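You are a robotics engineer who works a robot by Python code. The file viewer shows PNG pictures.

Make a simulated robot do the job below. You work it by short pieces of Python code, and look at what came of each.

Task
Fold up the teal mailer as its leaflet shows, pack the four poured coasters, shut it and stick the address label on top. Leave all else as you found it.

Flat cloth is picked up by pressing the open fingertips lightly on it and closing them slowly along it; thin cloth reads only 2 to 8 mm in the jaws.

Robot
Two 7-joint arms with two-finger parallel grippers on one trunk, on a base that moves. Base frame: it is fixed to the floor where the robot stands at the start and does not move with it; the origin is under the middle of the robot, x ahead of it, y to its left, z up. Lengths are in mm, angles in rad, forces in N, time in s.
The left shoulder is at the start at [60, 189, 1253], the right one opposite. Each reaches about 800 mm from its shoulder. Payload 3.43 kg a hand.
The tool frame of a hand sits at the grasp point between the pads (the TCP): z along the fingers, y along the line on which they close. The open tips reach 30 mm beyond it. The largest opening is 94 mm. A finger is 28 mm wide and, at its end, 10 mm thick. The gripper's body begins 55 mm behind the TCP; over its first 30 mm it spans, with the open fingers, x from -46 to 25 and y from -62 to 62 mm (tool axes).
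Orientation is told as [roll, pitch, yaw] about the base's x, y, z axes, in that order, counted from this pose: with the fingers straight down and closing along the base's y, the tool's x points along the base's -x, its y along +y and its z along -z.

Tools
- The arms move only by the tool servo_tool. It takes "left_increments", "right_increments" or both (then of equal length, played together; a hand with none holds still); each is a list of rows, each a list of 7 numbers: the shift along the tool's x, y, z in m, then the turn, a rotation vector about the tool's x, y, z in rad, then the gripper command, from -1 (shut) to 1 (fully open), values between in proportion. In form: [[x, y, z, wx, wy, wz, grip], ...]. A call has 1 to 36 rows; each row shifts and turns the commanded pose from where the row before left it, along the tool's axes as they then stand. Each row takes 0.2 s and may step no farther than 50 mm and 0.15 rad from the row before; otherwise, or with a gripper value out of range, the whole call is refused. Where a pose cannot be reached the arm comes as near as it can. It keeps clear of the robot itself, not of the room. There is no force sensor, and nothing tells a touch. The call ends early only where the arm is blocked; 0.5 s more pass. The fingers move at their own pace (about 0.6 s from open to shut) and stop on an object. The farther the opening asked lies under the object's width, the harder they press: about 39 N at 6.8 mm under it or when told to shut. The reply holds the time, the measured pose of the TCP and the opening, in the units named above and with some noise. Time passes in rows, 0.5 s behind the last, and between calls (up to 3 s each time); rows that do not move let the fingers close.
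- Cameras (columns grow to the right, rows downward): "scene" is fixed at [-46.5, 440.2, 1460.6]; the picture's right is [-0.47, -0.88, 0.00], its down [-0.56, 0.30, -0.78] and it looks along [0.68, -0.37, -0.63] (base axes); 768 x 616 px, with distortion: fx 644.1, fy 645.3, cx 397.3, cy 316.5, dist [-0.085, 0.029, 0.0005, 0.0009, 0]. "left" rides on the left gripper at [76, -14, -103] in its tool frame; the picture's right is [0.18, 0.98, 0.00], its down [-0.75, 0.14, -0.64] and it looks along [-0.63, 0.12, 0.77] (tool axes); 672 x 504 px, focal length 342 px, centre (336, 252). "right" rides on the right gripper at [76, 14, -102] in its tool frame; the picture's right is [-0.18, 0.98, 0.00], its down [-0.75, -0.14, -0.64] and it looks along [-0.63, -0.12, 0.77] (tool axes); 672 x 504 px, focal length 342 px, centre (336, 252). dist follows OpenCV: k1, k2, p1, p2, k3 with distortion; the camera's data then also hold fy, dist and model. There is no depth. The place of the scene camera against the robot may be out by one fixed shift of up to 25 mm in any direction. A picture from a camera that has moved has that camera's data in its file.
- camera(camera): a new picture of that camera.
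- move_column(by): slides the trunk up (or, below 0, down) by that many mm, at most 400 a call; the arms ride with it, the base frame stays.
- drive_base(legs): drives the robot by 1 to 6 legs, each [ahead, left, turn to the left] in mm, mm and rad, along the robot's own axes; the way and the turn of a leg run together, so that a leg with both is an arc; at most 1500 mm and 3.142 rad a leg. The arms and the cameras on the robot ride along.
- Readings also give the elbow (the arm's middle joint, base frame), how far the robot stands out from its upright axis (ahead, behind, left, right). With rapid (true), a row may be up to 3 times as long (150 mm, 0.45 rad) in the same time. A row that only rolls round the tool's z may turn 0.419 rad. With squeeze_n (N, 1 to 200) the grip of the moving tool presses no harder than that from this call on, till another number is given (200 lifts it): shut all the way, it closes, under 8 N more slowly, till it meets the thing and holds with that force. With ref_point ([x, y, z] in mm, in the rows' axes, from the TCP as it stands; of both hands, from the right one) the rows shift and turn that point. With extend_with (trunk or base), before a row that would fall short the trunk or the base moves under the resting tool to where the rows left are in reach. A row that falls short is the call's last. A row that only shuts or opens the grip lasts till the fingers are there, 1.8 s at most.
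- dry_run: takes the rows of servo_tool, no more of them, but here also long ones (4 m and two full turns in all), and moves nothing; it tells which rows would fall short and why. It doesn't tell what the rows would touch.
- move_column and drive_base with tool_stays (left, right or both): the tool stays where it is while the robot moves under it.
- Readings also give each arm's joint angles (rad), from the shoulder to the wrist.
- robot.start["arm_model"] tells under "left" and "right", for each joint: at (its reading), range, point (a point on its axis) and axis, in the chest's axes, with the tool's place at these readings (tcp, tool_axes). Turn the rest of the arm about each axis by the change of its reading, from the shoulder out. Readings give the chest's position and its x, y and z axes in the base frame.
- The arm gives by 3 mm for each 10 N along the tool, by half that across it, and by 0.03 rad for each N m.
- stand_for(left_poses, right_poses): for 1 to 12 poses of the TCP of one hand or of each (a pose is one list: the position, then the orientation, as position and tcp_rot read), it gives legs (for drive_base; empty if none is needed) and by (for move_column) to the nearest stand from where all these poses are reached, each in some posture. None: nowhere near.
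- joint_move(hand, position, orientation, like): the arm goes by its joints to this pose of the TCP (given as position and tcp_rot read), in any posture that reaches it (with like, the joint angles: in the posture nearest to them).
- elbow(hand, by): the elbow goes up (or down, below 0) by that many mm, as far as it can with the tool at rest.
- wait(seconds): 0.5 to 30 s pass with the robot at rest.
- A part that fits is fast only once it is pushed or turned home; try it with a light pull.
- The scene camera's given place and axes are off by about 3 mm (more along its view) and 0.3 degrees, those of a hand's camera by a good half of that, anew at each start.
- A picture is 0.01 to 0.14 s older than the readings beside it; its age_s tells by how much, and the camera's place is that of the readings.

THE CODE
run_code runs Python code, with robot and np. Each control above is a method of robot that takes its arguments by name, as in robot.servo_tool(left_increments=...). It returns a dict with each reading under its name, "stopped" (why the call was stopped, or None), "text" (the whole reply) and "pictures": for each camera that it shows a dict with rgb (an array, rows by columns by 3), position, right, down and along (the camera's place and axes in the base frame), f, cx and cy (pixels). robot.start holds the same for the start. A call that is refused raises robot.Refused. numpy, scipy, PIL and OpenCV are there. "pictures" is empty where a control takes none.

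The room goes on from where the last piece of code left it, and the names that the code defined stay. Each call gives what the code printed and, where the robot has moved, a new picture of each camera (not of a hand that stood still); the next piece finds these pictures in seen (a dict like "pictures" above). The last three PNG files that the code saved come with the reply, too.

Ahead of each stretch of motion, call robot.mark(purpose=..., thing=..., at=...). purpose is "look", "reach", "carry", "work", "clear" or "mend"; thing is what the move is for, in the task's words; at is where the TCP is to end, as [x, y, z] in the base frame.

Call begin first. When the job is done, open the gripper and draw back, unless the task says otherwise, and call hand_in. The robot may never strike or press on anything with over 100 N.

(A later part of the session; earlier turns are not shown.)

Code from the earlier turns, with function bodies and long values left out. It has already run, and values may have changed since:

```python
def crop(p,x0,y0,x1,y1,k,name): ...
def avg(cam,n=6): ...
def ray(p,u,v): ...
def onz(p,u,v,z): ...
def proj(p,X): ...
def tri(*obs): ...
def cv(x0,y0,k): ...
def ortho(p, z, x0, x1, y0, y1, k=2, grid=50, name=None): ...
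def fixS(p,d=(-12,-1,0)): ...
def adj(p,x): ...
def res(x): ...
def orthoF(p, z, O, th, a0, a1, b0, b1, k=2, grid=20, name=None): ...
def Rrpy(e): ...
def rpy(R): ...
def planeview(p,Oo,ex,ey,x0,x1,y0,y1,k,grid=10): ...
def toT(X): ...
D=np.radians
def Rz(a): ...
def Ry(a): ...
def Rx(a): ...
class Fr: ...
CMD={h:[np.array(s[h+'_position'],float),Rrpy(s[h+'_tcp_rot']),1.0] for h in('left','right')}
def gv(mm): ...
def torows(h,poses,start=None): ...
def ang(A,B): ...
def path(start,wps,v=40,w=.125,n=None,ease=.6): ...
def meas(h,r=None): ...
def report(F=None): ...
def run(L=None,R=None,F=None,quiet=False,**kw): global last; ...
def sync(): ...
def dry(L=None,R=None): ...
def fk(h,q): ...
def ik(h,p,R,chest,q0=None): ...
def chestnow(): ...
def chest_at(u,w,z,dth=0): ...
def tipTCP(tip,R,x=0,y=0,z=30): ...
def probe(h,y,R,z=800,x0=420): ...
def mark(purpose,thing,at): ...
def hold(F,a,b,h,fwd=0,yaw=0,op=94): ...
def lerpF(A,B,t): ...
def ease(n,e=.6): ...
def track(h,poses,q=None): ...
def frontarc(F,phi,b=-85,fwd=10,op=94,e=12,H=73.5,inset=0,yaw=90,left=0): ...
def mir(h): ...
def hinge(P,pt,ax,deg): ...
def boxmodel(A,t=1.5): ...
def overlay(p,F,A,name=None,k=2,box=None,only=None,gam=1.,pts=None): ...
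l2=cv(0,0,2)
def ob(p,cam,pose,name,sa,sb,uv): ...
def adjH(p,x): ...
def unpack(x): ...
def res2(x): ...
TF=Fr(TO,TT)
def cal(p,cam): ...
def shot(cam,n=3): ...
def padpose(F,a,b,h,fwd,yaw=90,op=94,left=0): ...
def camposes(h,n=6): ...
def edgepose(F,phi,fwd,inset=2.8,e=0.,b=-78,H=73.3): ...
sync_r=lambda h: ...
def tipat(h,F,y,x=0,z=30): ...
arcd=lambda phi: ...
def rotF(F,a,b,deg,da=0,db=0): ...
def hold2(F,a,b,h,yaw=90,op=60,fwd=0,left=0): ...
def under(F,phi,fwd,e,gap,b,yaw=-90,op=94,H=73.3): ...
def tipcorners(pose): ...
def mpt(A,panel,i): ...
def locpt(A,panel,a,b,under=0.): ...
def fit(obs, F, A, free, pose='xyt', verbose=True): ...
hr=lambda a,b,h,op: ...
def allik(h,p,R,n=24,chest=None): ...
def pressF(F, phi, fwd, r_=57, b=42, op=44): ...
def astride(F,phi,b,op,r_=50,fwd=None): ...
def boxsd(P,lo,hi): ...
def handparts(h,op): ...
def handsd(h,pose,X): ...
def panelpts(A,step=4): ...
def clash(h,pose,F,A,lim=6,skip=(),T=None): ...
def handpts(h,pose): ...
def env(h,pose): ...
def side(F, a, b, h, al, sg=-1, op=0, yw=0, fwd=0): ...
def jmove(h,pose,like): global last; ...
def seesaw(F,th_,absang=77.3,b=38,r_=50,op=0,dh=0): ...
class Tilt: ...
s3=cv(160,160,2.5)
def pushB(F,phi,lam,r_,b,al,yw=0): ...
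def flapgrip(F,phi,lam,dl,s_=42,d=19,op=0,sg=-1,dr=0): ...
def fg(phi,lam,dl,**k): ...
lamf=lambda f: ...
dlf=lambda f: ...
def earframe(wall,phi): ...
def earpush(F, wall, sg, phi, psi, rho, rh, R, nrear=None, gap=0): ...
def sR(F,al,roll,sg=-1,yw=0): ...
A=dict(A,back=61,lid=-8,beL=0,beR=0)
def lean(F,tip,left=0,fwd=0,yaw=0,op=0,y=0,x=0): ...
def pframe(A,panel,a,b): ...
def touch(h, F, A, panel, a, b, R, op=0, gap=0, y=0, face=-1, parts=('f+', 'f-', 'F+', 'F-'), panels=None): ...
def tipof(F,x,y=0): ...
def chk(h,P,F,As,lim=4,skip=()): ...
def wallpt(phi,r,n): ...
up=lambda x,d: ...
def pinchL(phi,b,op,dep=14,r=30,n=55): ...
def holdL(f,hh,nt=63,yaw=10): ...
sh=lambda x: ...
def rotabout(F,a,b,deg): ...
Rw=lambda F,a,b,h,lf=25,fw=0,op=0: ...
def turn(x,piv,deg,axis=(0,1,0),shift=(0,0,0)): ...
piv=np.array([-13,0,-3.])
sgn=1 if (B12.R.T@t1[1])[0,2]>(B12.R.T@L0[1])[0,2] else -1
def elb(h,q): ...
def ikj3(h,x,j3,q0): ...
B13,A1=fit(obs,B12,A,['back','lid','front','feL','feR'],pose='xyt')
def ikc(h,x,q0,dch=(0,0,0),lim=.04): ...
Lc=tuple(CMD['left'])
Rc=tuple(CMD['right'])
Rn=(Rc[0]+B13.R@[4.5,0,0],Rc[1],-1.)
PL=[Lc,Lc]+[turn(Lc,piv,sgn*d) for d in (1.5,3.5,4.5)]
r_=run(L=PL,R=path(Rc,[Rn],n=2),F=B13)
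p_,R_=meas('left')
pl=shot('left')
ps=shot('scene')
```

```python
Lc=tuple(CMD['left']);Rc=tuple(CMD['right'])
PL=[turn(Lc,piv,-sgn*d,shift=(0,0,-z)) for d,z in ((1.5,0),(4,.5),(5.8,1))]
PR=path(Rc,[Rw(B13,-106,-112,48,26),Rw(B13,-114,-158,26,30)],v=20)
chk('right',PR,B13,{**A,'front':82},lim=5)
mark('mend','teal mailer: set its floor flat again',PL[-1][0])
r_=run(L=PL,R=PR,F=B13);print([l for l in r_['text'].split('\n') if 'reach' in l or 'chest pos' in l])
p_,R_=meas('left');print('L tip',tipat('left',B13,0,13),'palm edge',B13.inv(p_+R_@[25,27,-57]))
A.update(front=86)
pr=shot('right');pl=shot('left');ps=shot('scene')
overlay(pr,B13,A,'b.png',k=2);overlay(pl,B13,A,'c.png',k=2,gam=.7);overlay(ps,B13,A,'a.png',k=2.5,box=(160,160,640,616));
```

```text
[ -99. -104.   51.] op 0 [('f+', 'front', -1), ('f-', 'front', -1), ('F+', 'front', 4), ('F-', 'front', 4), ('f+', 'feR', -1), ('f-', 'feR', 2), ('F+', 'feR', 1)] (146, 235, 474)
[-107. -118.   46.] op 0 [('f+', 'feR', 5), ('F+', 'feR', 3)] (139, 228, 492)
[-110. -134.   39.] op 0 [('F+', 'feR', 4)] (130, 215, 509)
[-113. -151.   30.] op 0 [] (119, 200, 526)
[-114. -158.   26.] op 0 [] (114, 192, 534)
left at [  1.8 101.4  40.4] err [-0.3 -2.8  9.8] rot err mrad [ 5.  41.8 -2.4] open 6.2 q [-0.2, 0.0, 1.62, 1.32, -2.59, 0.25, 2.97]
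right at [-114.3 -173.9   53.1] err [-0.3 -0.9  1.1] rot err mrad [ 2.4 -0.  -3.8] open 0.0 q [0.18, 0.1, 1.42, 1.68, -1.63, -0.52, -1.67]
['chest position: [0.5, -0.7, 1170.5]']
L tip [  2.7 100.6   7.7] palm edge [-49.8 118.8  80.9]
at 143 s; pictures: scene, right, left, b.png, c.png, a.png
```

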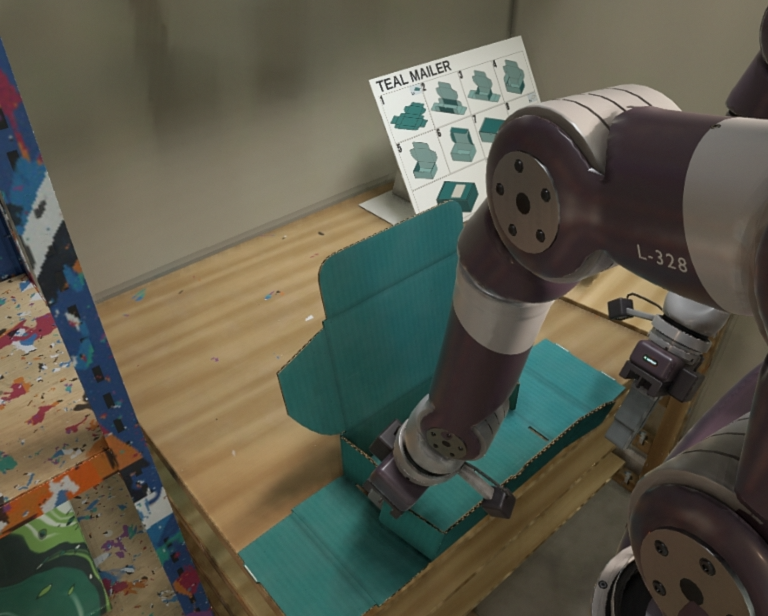

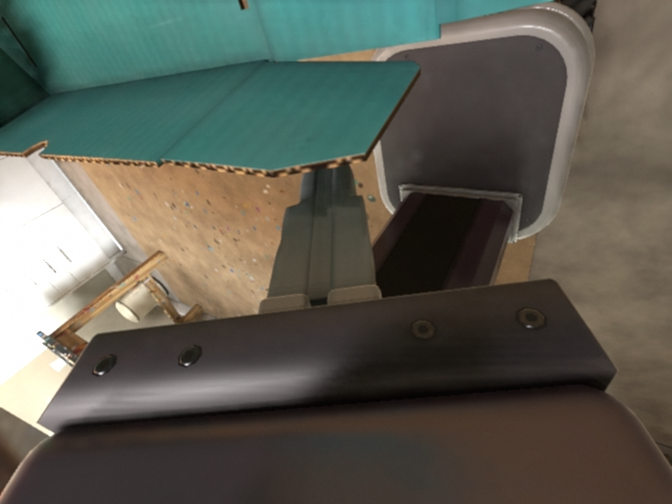

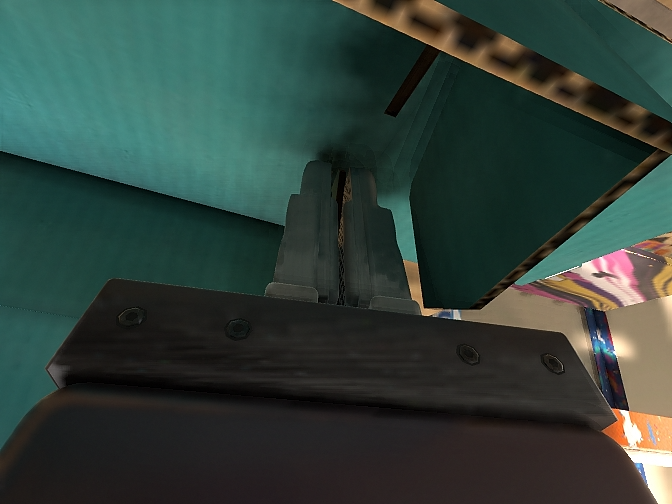

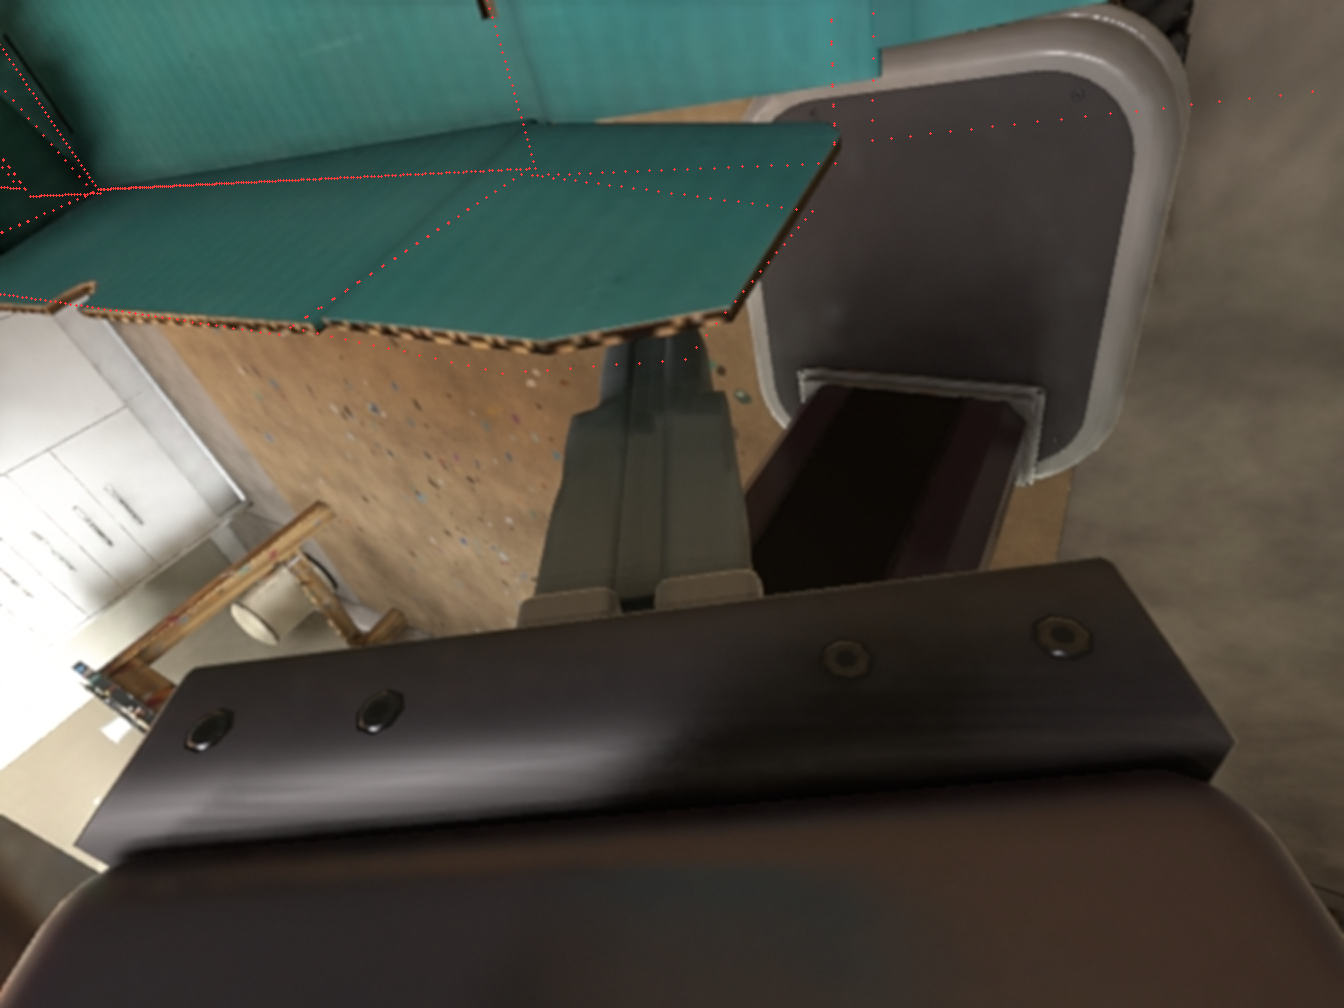

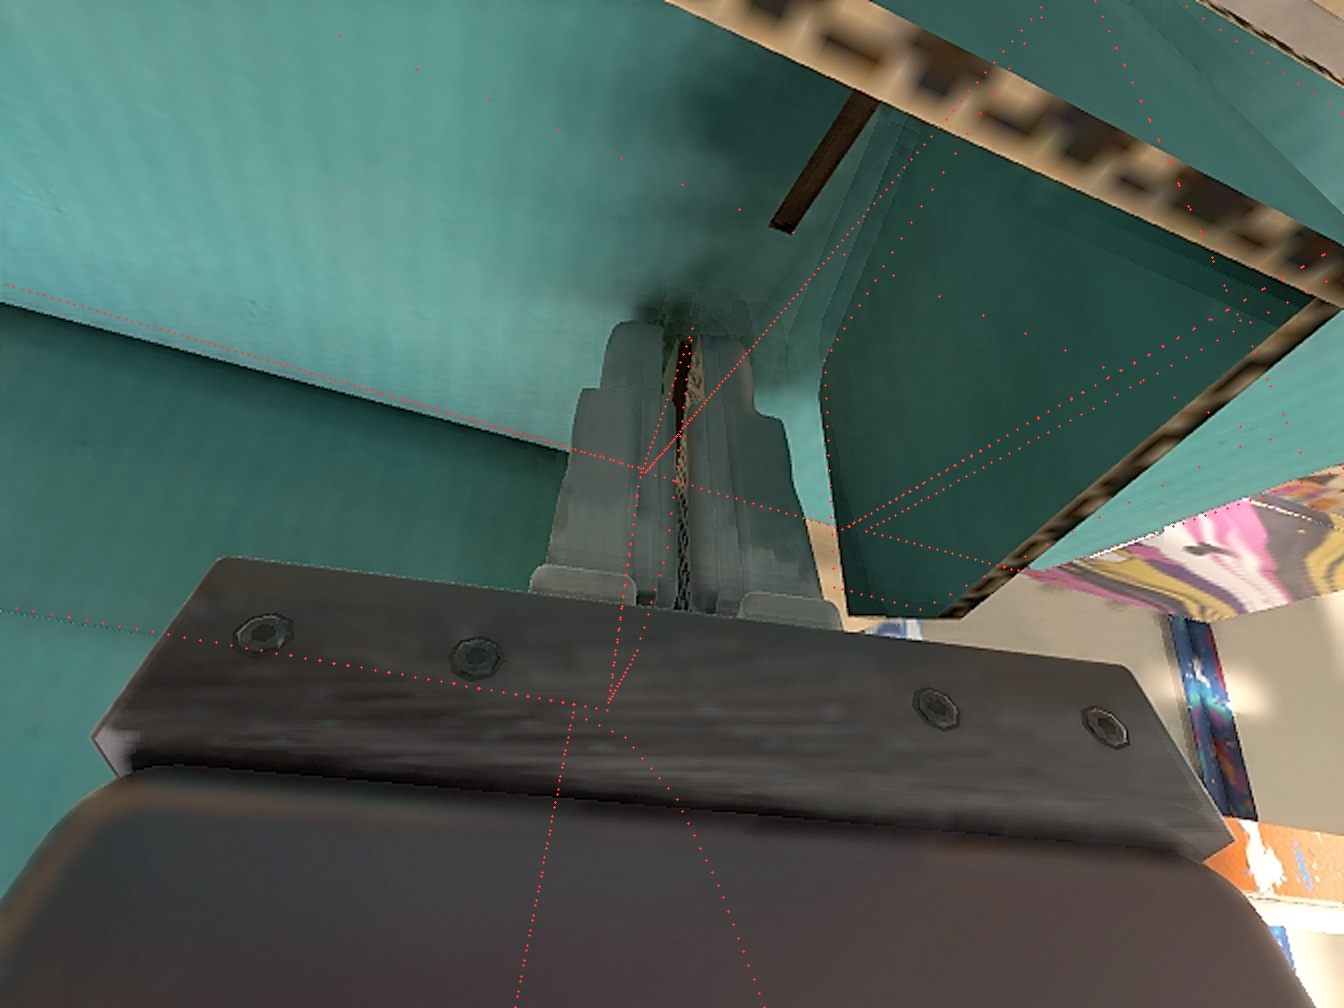

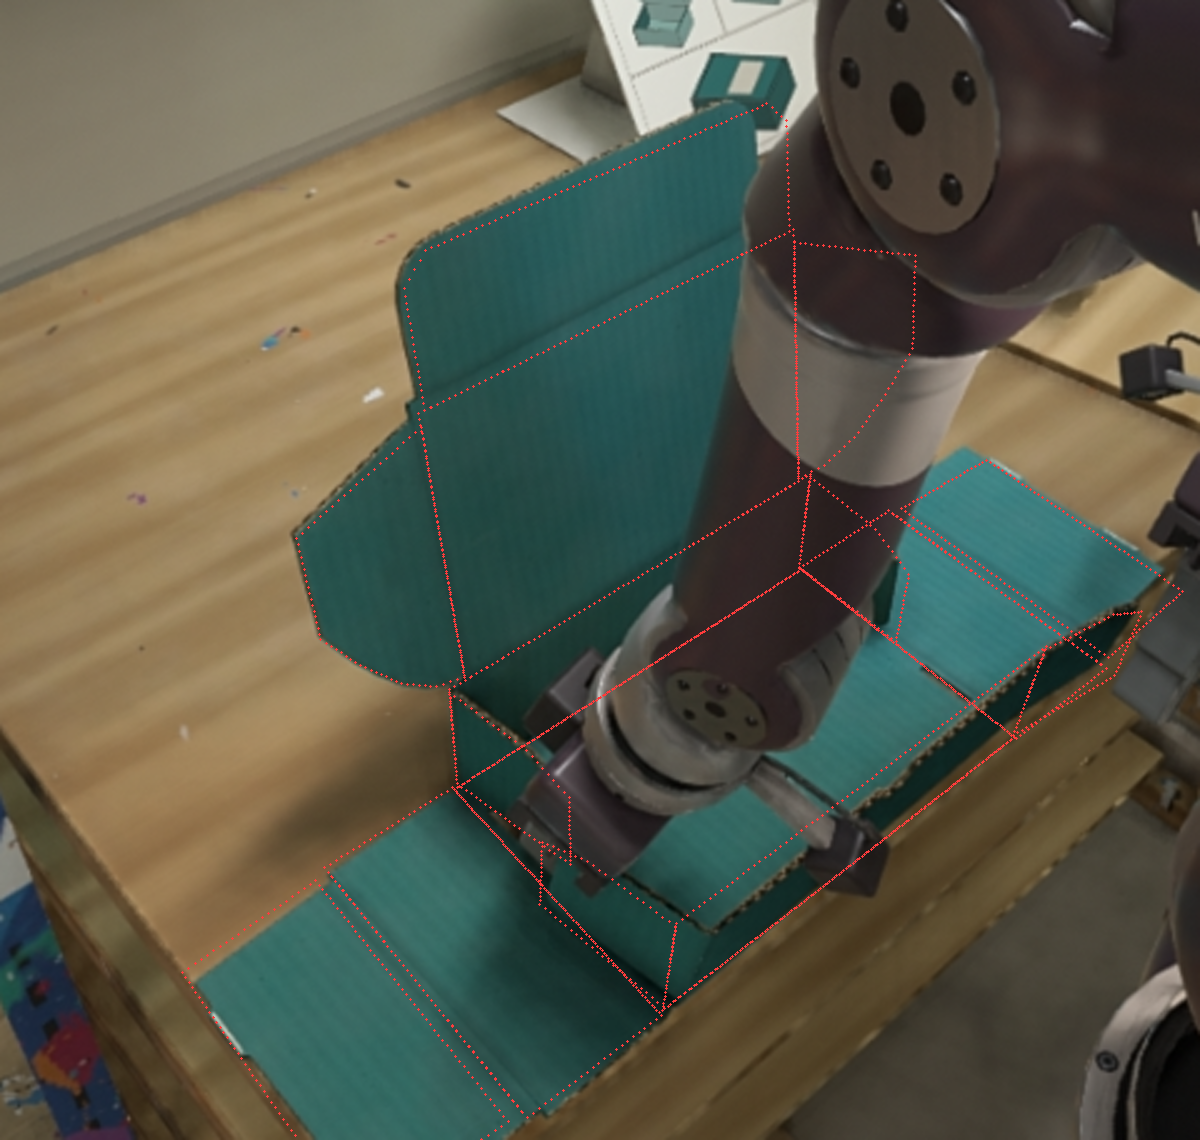

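```python
obs=[(ps,'inL',70.5,269.5,s3(191,985)),(ps,'outL',77.5,191,s3(327,877)),(ps,'inR',70.5,-269.5,s3(966,449)),(ps,'inR',-70.5,-269.5,s3(1162,570)),(ps,'floor',76,118,s3(458,789)),
(ps,'back',149,116,s3(451,688)),(ps,'dustL',268,171,s3(293,537)),(ps,'dustL',214,171,s3(319,638)),(ps,'beR',80,-188,s3(887,625)),
(ps,'front',-149.5,116,s3(714,932)),(ps,'floor',-27,-111.5,s3(920,667)),(ps,'outL',-77.5,191,s3(545,1115)),
(pl,'feL',-144,163,l2(952,616)),(pl,'feL',-131,188,l2(849,614)),(pl,'floor',-27,111.5,l2(782,230)),
(pr,'floor',-53,-111.5,l2(490,17)),(pr,'outR',-77.5,-191,l2(880,77)),(pr,'floor',-76,-116,l2(530,121)),(pr,'front',-149.5,-116,l2(320,329)),(pr,'feR',-131,-188,l2(731,317)),(pr,'feR',-144,-163,l2(545,348)),(pr,'floor',-53,111.5,l2(72,131))]
B14,A1=fit(obs,B13,A,['back','lid','front','feL','feR'],pose='xyt')
_=fit(obs,B13,A,['back','lid','front','feL','feR','outL','outR'],pose='all')
print(TF.inv(B14.p(0,0,0)),np.degrees(B14.th-TF.th))
for b in (-270,-118,118,270): print(b,TF.inv(B14.p(-70.5,b,0)).round(1))
p_,R_=meas('left');print('L tip',tipat('left',B14,0,13),'palm edge',B14.inv(p_+R_@[25,27,-57]),(B14.R.T@R_).round(3))
```

```text
shift [ 4.3 -4.1 -0. ] rot [ 0.  -0.   2.6] {'back': np.float64(89.3), 'lid': np.float64(-9.2), 'front': np.float64(78.4), 'feL': np.float64(79.5), 'feR': np.float64(-6.2)} res [  0.9  -0.6   1.5  -1.6  -0.1  -1.5   1.2  -0.6  -0.6   0.4  -0.6   0.
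  -0.2  -0.4   0.6   0.4   0.2   0.2  -1.9  -0.3   2.1   1.    1.3  -0.5
  -0.7  -0.    0.5   0.2   3.9 -10.2  -1.6  -8.5  -2.4   0.    5.3   0.
  -3.8   2.9   2.2  -1.   -0.4   1.9  -0.6  -2.4]
shift [ 4.3 -3.7  0.2] rot [ 0.1 -0.4  2.5] {'back': np.float64(89.5), 'lid': np.float64(-9.7), 'front': np.float64(78.8), 'feL': np.float64(79.5), 'feR': np.float64(-6.3), 'outL': np.float64(-1.2), 'outR': np.float64(-1.0)} res [ 0.7  0.1  1.2 -1.6 -0.2 -0.1  0.6  1.5 -1.  -0.2 -0.4 -0.3  0.2 -1.
  0.8  0.   0.1  0.5 -2.5 -0.1  2.   1.4  0.6  0.3 -0.7 -0.2  0.6  0.1
  4.5 -8.8 -1.6 -8.  -2.  -0.3  5.4  0.2 -2.9  2.3  2.1 -1.1  0.1  1.4
 -1.1 -2.8]
[  65.3 -269.5    0. ] 0.7807399446855827
-270 [  -1.5 -540.4    0. ]
-118 [  -3.6 -388.5    0. ]
118 [  -6.8 -152.5    0. ]
270 [-8.9 -0.5  0. ]
L tip [  3.3 104.7   7.7] palm edge [-48.4 125.2  80.9] [[-0.9 -0.2  0.4]
 [-0.2  1.   0. ]
 [-0.4 -0.  -0.9]]
at 143 s; pictures: none, as the robot has not moved
```

```python
A.update(A1);A.update(back=90,beL=100)
Lc=tuple(CMD['left']);Rc=tuple(CMD['right'])
dv=B14.R@np.array([-22,-4.,0]);B15=Fr(B14.p(0,0,0)+dv,B14.th)
L1=turn(Lc,piv,-sgn*2.6,shift=(0,0,6));L2=(L1[0]+dv,L1[1],-1.);L3=up(L2,-4)
PL=path(Lc,[L1],n=2)+path(L1,[L2],n=4)+[L3]
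seq=[(78.5,-6,5,50,22,30),(83,20,0,50,19,30),(87,50,0,47,18,30),(87,80,0,45,20,30),(85,110,0,47,19,30),(83,132,0,51,17,30),(81,152,0,55,15,30)]
KR=[];AR=[]
for phi,psi,gap,rho,rh,lf in seq:
    A_={**A,'front':phi,'feR':psi};AR.append(A_);KR.append(touch('right',B15,A_,'feR',-76-rh,-116-rho,B15.rot(-180,0,lf),gap=gap))
chk('right',KR,B15,AR)
PR=[Rc]+path(Rc,[KR[0]],n=5)
r_=dry(L=PL,R=PR+path(KR[0],KR[1:],v=17))
print([round(x,1) for x in B15.inv(Rc[0])],B15.inv(KR[0][0]))
```

```text
[-115. -163.   17.] op 0 [] (105, 184, 555)
[ -78. -169.   21.] op 0 [('f-', 'feR', 1), ('F-', 'feR', 1)] (91, 159, 539)
[ -52. -159.   22.] op 0 [('f-', 'feR', 1)] (16, 148, 516)
[ -35. -134.   25.] op 0 [('f-', 'feR', 1)] (19, 157, 486)
[ -30. -111.   26.] op 0 [('f-', 'feR', 1)] (20, 172, 464)
[-30. -93.  25.] op 0 [('f-', 'feR', 1), ('cam', 'dustR', -11)] (20, 187, 449)
[-40. -74.  23.] op 0 [('f+', 'feR', 3), ('f-', 'feR', 1), ('cam', 'dustR', -3)] (18, 206, 439)
every row is in reach
[np.float64(-103.9), np.float64(-159.3), np.float64(52.0)] [-115.2 -177.5   42.8]
at 143 s; pictures: scene
```

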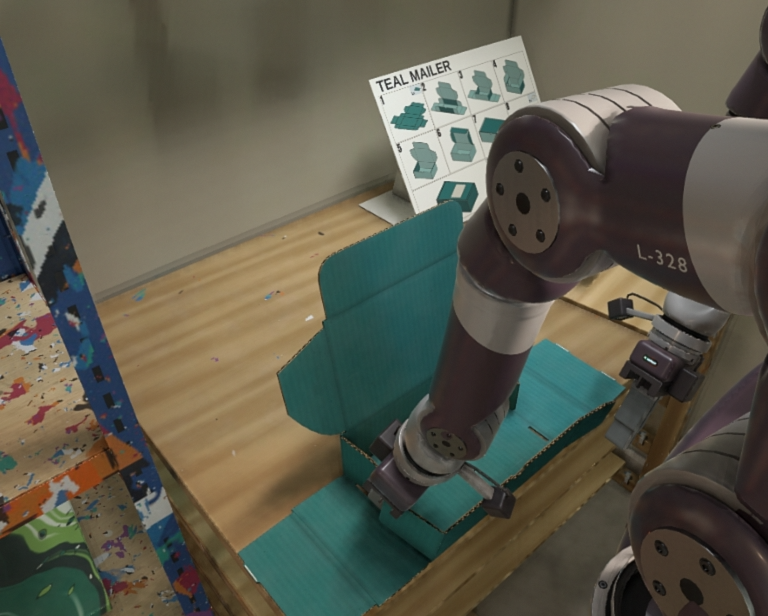

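```python
mark('mend','teal mailer: slide it out over the table edge again',L3[0])
r_=run(L=PL,R=PR,F=B15);print([l for l in r_['text'].split('\n') if 'reach' in l or 'chest pos' in l])
pr=shot('right');pl=shot('left');ps=shot('scene')
overlay(pr,B15,A,'b.png',k=2);overlay(pl,B15,A,'c.png',k=2,gam=.7);overlay(ps,B15,A,'a.png',k=2.5,box=(160,160,640,616));
```

```text
left at [  3.6 105.5  43.9] err [ 1.3 -2.8 10.8] rot err mrad [ 8.8 42.6  0.1] open 6.2 q [-0.22, -0.06, 1.63, 1.4, -2.55, 0.23, 2.96]
right at [-114.9 -178.5   44.4] err [ 0.4 -1.   1.6] rot err mrad [ 1.4 -2.  -6.4] open 0.0 q [0.26, 0.14, 1.42, 1.66, -1.72, -0.51, -1.72]
['chest position: [0.3, 0.4, 1170.2]']
at 145 s; pictures: scene, right, left, b.png, c.png, a.png
```

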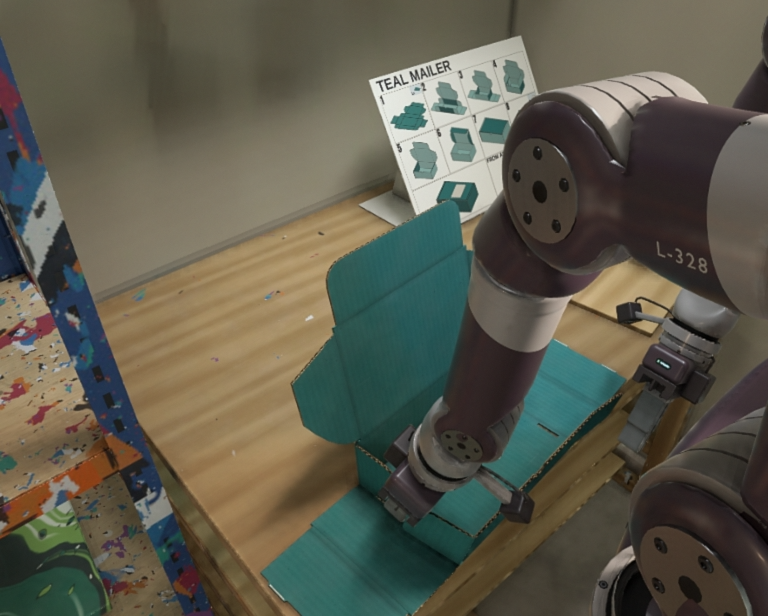

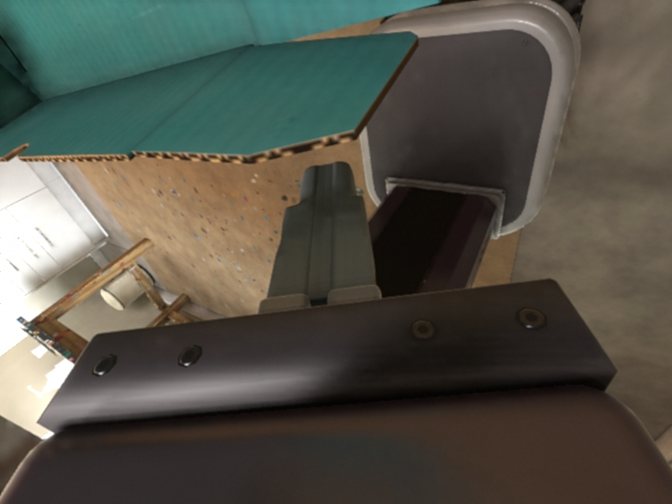

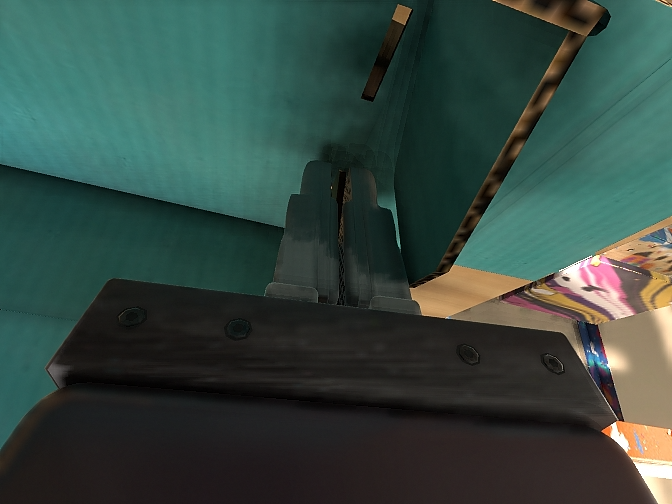

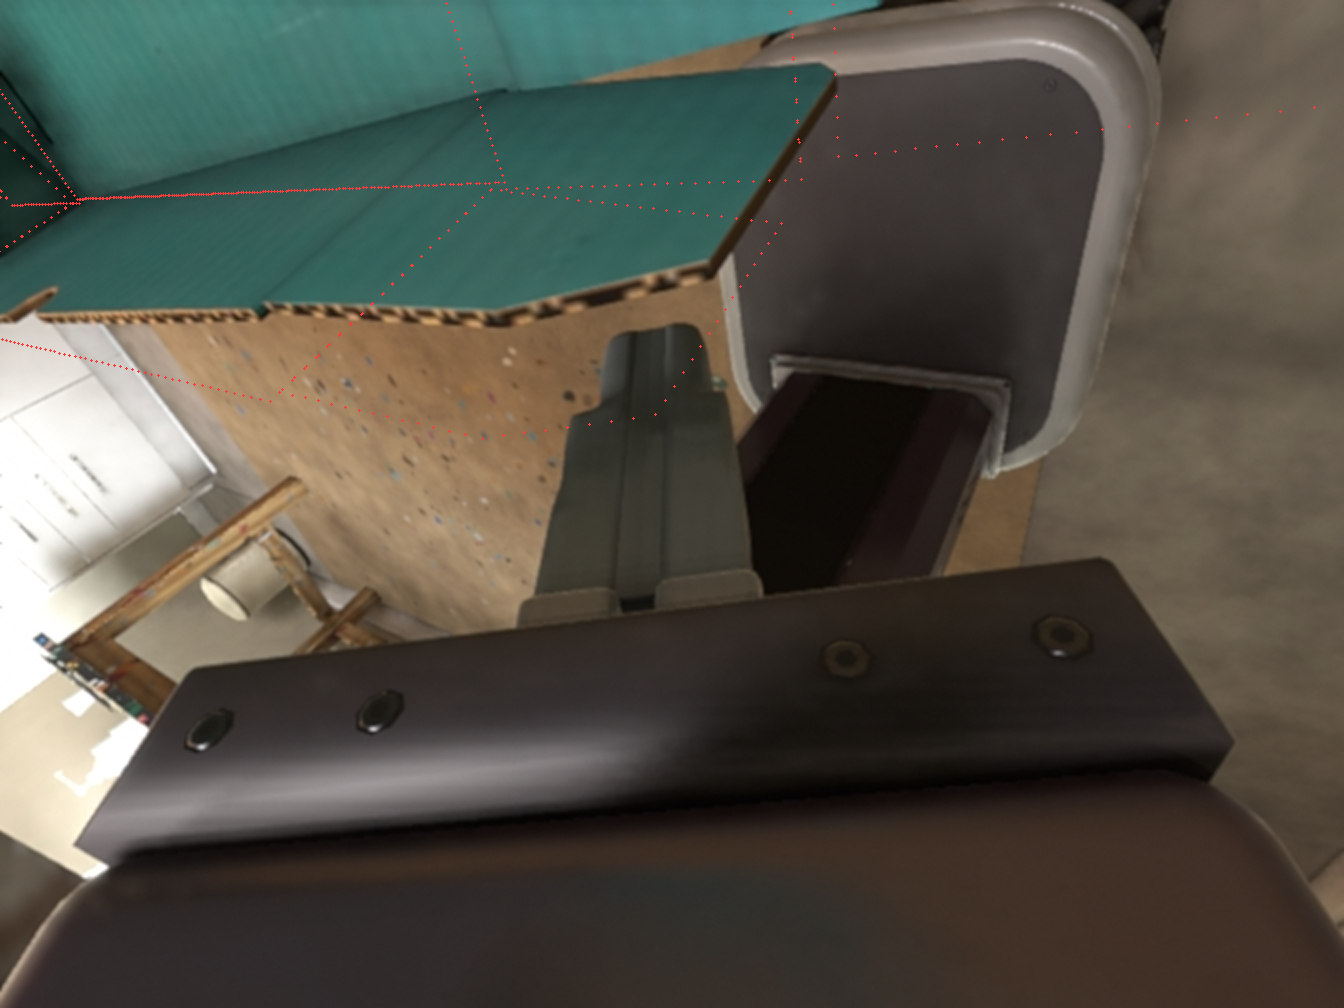

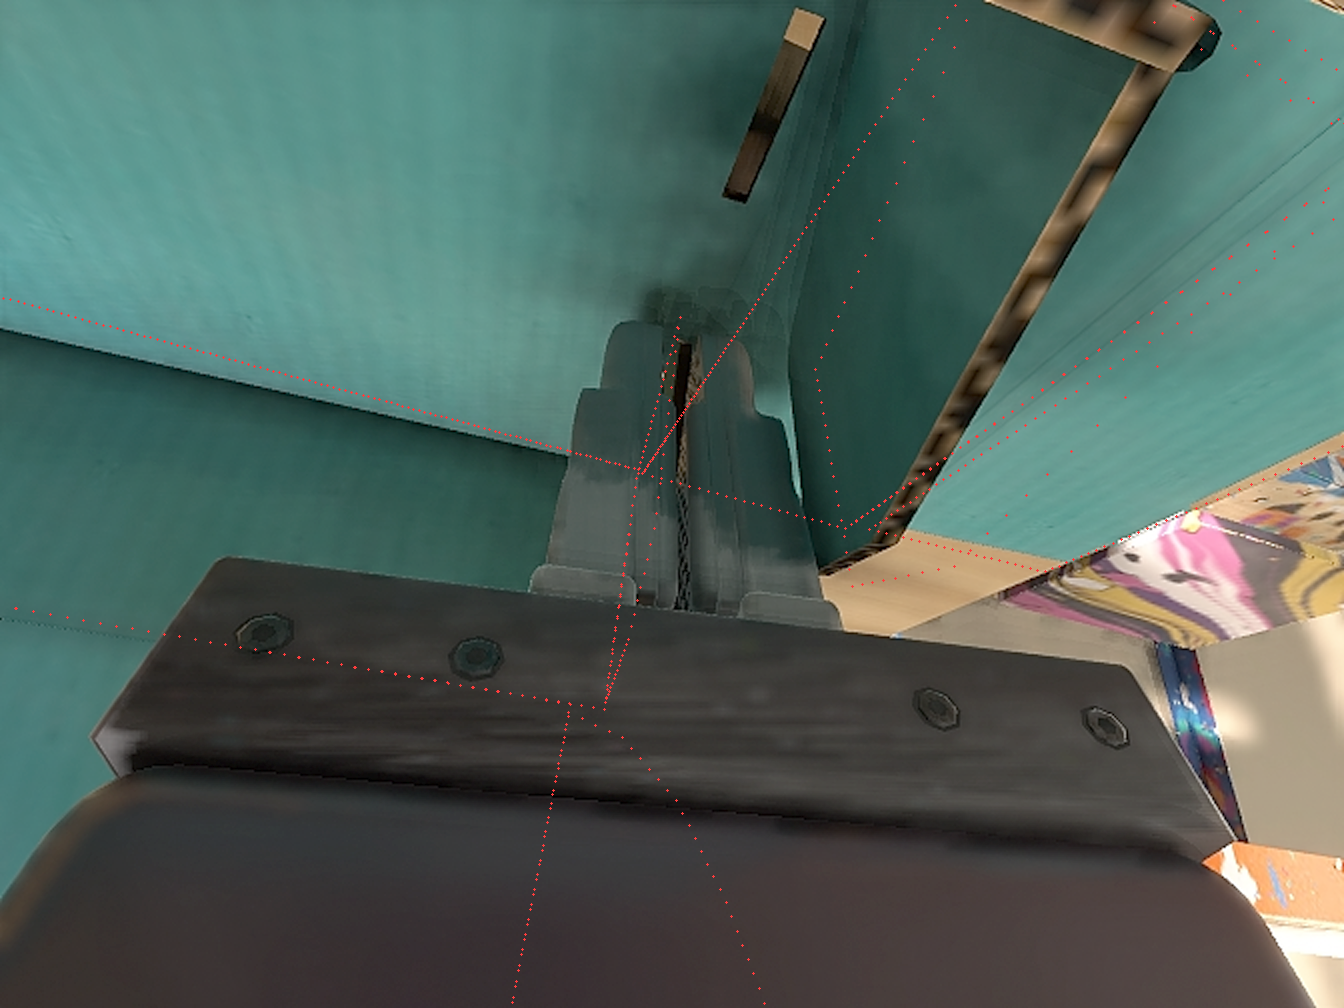

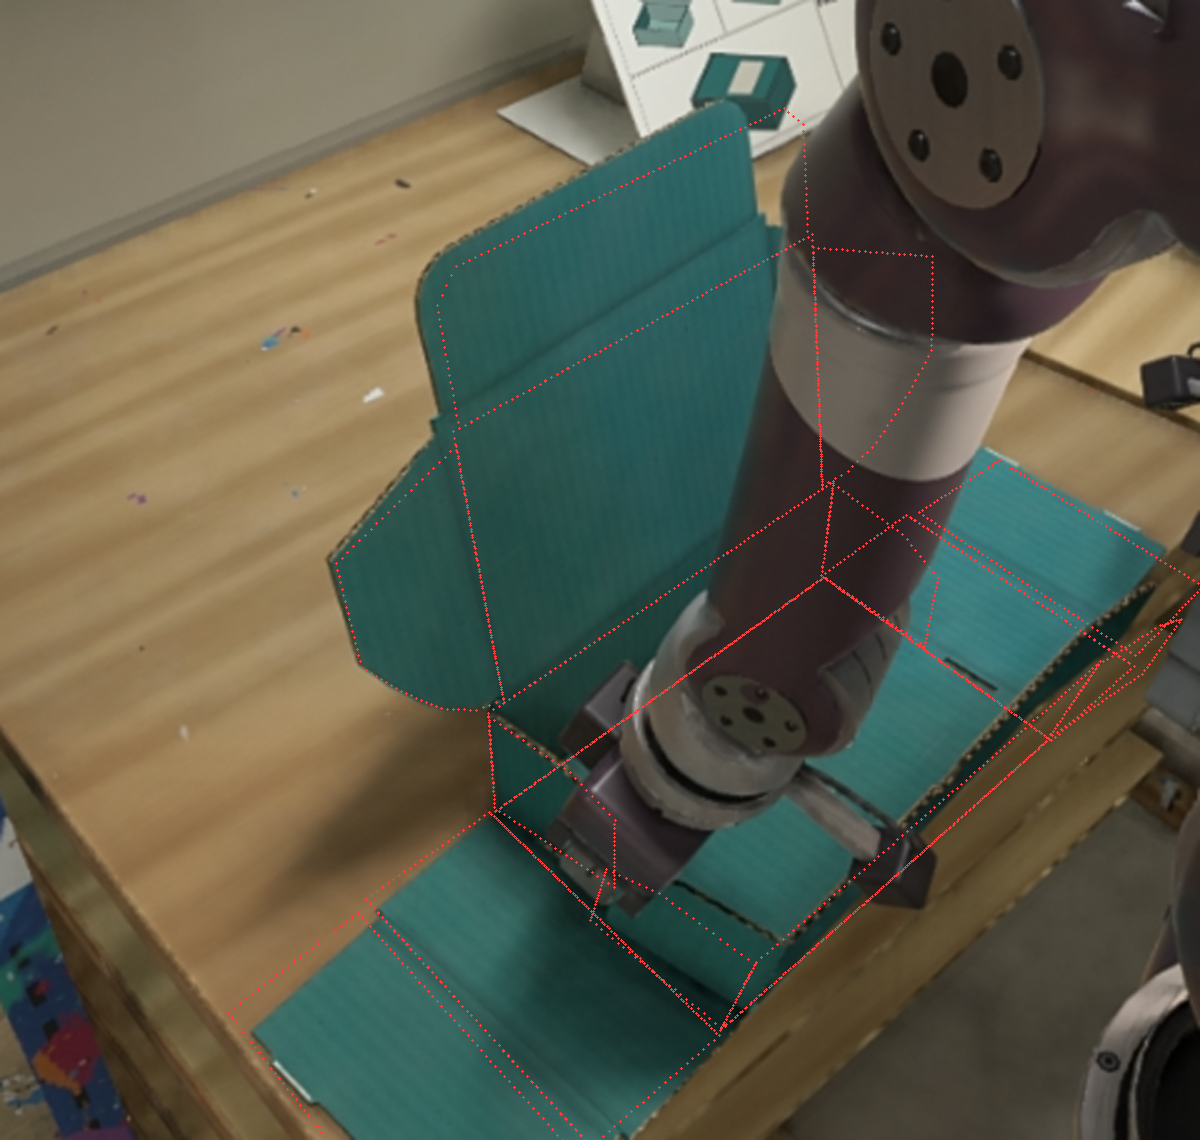

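```python
obs=[(ps,'inL',70.5,269.5,s3(251,1032)),(ps,'outL',77.5,191,s3(376,910)),(ps,'inR',-70.5,-269.5,s3(1165,549)),(ps,'floor',76,118,s3(496,813)),
(ps,'back',149,116,s3(490,711)),(ps,'dustL',268,171,s3(328,560)),(ps,'dustL',214,171,s3(358,663)),(ps,'lid',297,107,s3(440,428)),
(ps,'front',-149.5,116,s3(783,943)),(ps,'floor',-27,-111.5,s3(946,659)),(ps,'floor',-53,-111.5,s3(996,688)),(ps,'feR',-131,-188,s3(1154,585)),
(pl,'feL',-144,163,l2(895,540)),(pl,'floor',-27,111.5,l2(735,198)),(pl,'floor',-53,111.5,l2(810,12)),(pl,'inL',70.5,269.5,l2(1062,565)),
(pr,'floor',-76,-116,l2(505,91)),(pr,'front',-149.5,-116,l2(262,314)),(pr,'feR',-131,-188,l2(712,271)),(pr,'feR',-144,-163,l2(500,320)),(pr,'floor',-53,111.5,l2(50,140))]
B16,A1=fit(obs,B15,A,['back','lid','front','feL','feR'],pose='xyt')
_=fit(obs,B15,A,['back','lid','front','feL','feR','outL','outR'],pose='all')
A.update(A1)
print(TF.inv(B16.p(0,0,0)),np.degrees(B16.th-TF.th))
for b in (-270,-118,118,270): print(b,TF.inv(B16.p(-70.5,b,0)).round(1))
p_,R_=meas('left');print('L tip',tipat('left',B16,0,13),'palm edge',B16.inv(p_+R_@[25,27,-57]),np.degrees(rpy(B16.R.T@R_)))
CMD['left']=[p_,R_,-1.]
```

```text
shift [ 8.4 -6.8 -0. ] rot [ 0.  -0.   4.6] {'back': np.float64(87.8), 'lid': np.float64(-9.7), 'front': np.float64(78.1), 'feL': np.float64(77.8), 'feR': np.float64(-6.4)} res [ -1.   -0.4   0.3  -1.    1.2  -0.5  -0.5   0.3  -1.2  -0.5   0.8   1.
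   1.1   1.6  -1.6  -1.4  -0.1  -0.4   0.6   1.4  -2.6   0.2   1.3  -1.7
   0.   -0.    2.3 -10.   -3.3   6.5   4.6  -4.    3.3  -0.4  -2.6   1.8
   0.1  -0.3  -0.2   0.6   0.8  -3. ]
shift [ 8.  -6.2  1. ] rot [ 0.2 -0.8  4.7] {'back': np.float64(87.8), 'lid': np.float64(-10.7), 'front': np.float64(79.0), 'feL': np.float64(78.5), 'feR': np.float64(-6.7), 'outL': np.float64(-0.0), 'outR': np.float64(-0.2)} res [-1.3 -0.5  0.1 -1.4  0.6  0.2 -0.6 -0.1 -0.6 -0.8  1.2  0.2  1.6  1.1
 -1.1 -2.5  0.2 -0.1  0.5  1.4 -2.8  0.5  1.2 -1.2  0.  -0.1  4.4 -9.4
 -0.8  5.7  7.5 -0.9  3.2 -0.2 -2.3  1.   0.3 -0.3  0.4  0.1  0.5 -1.7]
[  51.8 -280.5    0. ] 5.335457360595197
-270 [   6.7 -555.8    0. ]
-118 [  -7.4 -404.5    0. ]
118 [ -29.4 -169.5    0. ]
270 [-43.5 -18.2   0. ]
L tip [  3.5 111.3  11.2] palm edge [-42.9 136.   86.5] [ -1.8 -22.1   6.3]
at 145 s; pictures: none, as the robot has not moved
```

```python
def about(x,F,c,Q):
    C=F.p(*c);W=F.R@Q@F.R.T;return (C+W@(x[0]-C),W@x[1],x[2])
Lc=tuple(CMD['left']);Rc=tuple(CMD['right'])
L1=about(Lc,B16,(76,115.5,1.2),Ry(-D(2.3)));L1=about(L1,B16,(14,112,45),Rx(D(1.6)))
print(B16.inv(L1[0]+L1[1]@[13,0,30]),np.degrees(rpy(B16.R.T@L1[1])))
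dv=B16.R@np.array([0,-48.,0])
B17=rotabout(B16,76,116,-5.8);B17=Fr(B17.p(0,0,0)+dv,B17.th)
L2=about(L1,B16,(76,115.5,1.2),Rz(-D(2)));L2=(L2[0]+dv,L2[1],-1.)
for b in (-270,-118,118,270): print(b,TF.inv(B17.p(-70.5,b,0)).round(1))
Rs=touch('right',B17,A,'feR',-98,-166,B17.rot(-180,0,30),gap=14)
PL=path(Lc,[L1],n=2)+path(L1,[L2],n=6)
PR=path(Rc,[Rs],n=6)
r_=dry(L=PL+[up(L2,-9)],R=PR);print(track('left',PL+[up(L2,-9)]).round(2)[[0,1,4,7,8]],track('right',PR).round(2)[-1])
if 'every row' in r_['text']:
    mark('mend','teal mailer: turn its right flap out over the table edge',L2[0])
    r_=run(L=PL,R=PR,F=B17);print([l for l in r_['text'].split('\n') if 'reach' in l or 'chest pos' in l])
    pr=shot('right');pl=shot('left');ps=shot('scene');A.update(back=90,beL=99)
    overlay(pr,B17,A,'b.png',k=2);overlay(pl,B17,A,'c.png',k=2,gam=.7);overlay(ps,B17,A,'a.png',k=2.5,box=(160,160,680,616));
```

```text
[  3.2 112.3   8.3] [ -0.3 -24.5   5.7]
-270 [ -28.5 -590.5    0. ]
-118 [ -27.2 -438.5    0. ]
118 [ -25.3 -202.5    0. ]
270 [-24.1 -50.5   0. ]
every row is in reach
[[-0.2 -0.   1.6  1.4 -2.5  0.3  2.9  0. ]
 [-0.3  0.   1.6  1.4 -2.5  0.3  2.9  0. ]
 [-0.3  0.1  1.5  1.4 -2.4  0.3  2.9  0. ]
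 [-0.4  0.1  1.5  1.4 -2.3  0.3  2.9  0. ]
 [-0.4  0.1  1.5  1.4 -2.3  0.3  2.9  0. ]] [ 0.5  0.2  1.3  1.7 -1.9 -0.5 -1.7  0. ]
left at [  1.3 108.1  40.3] err [-1.7  0.6 -0.7] rot err mrad [-0.  13.   2.6] open 6.2 q [-0.42, 0.1, 1.5, 1.41, -2.37, 0.31, 2.93]
right at [-124.3 -178.6   42.7] err [ 1.1 -2.4  2.3] rot err mrad [ 0.4 -6.  -4.7] open 0.0 q [0.5, 0.19, 1.39, 1.66, -1.89, -0.49, -1.77]
['chest position: [2.1, -0.6, 1173.3]']
at 147 s; pictures: scene, right, left, b.png, c.png, a.png
```

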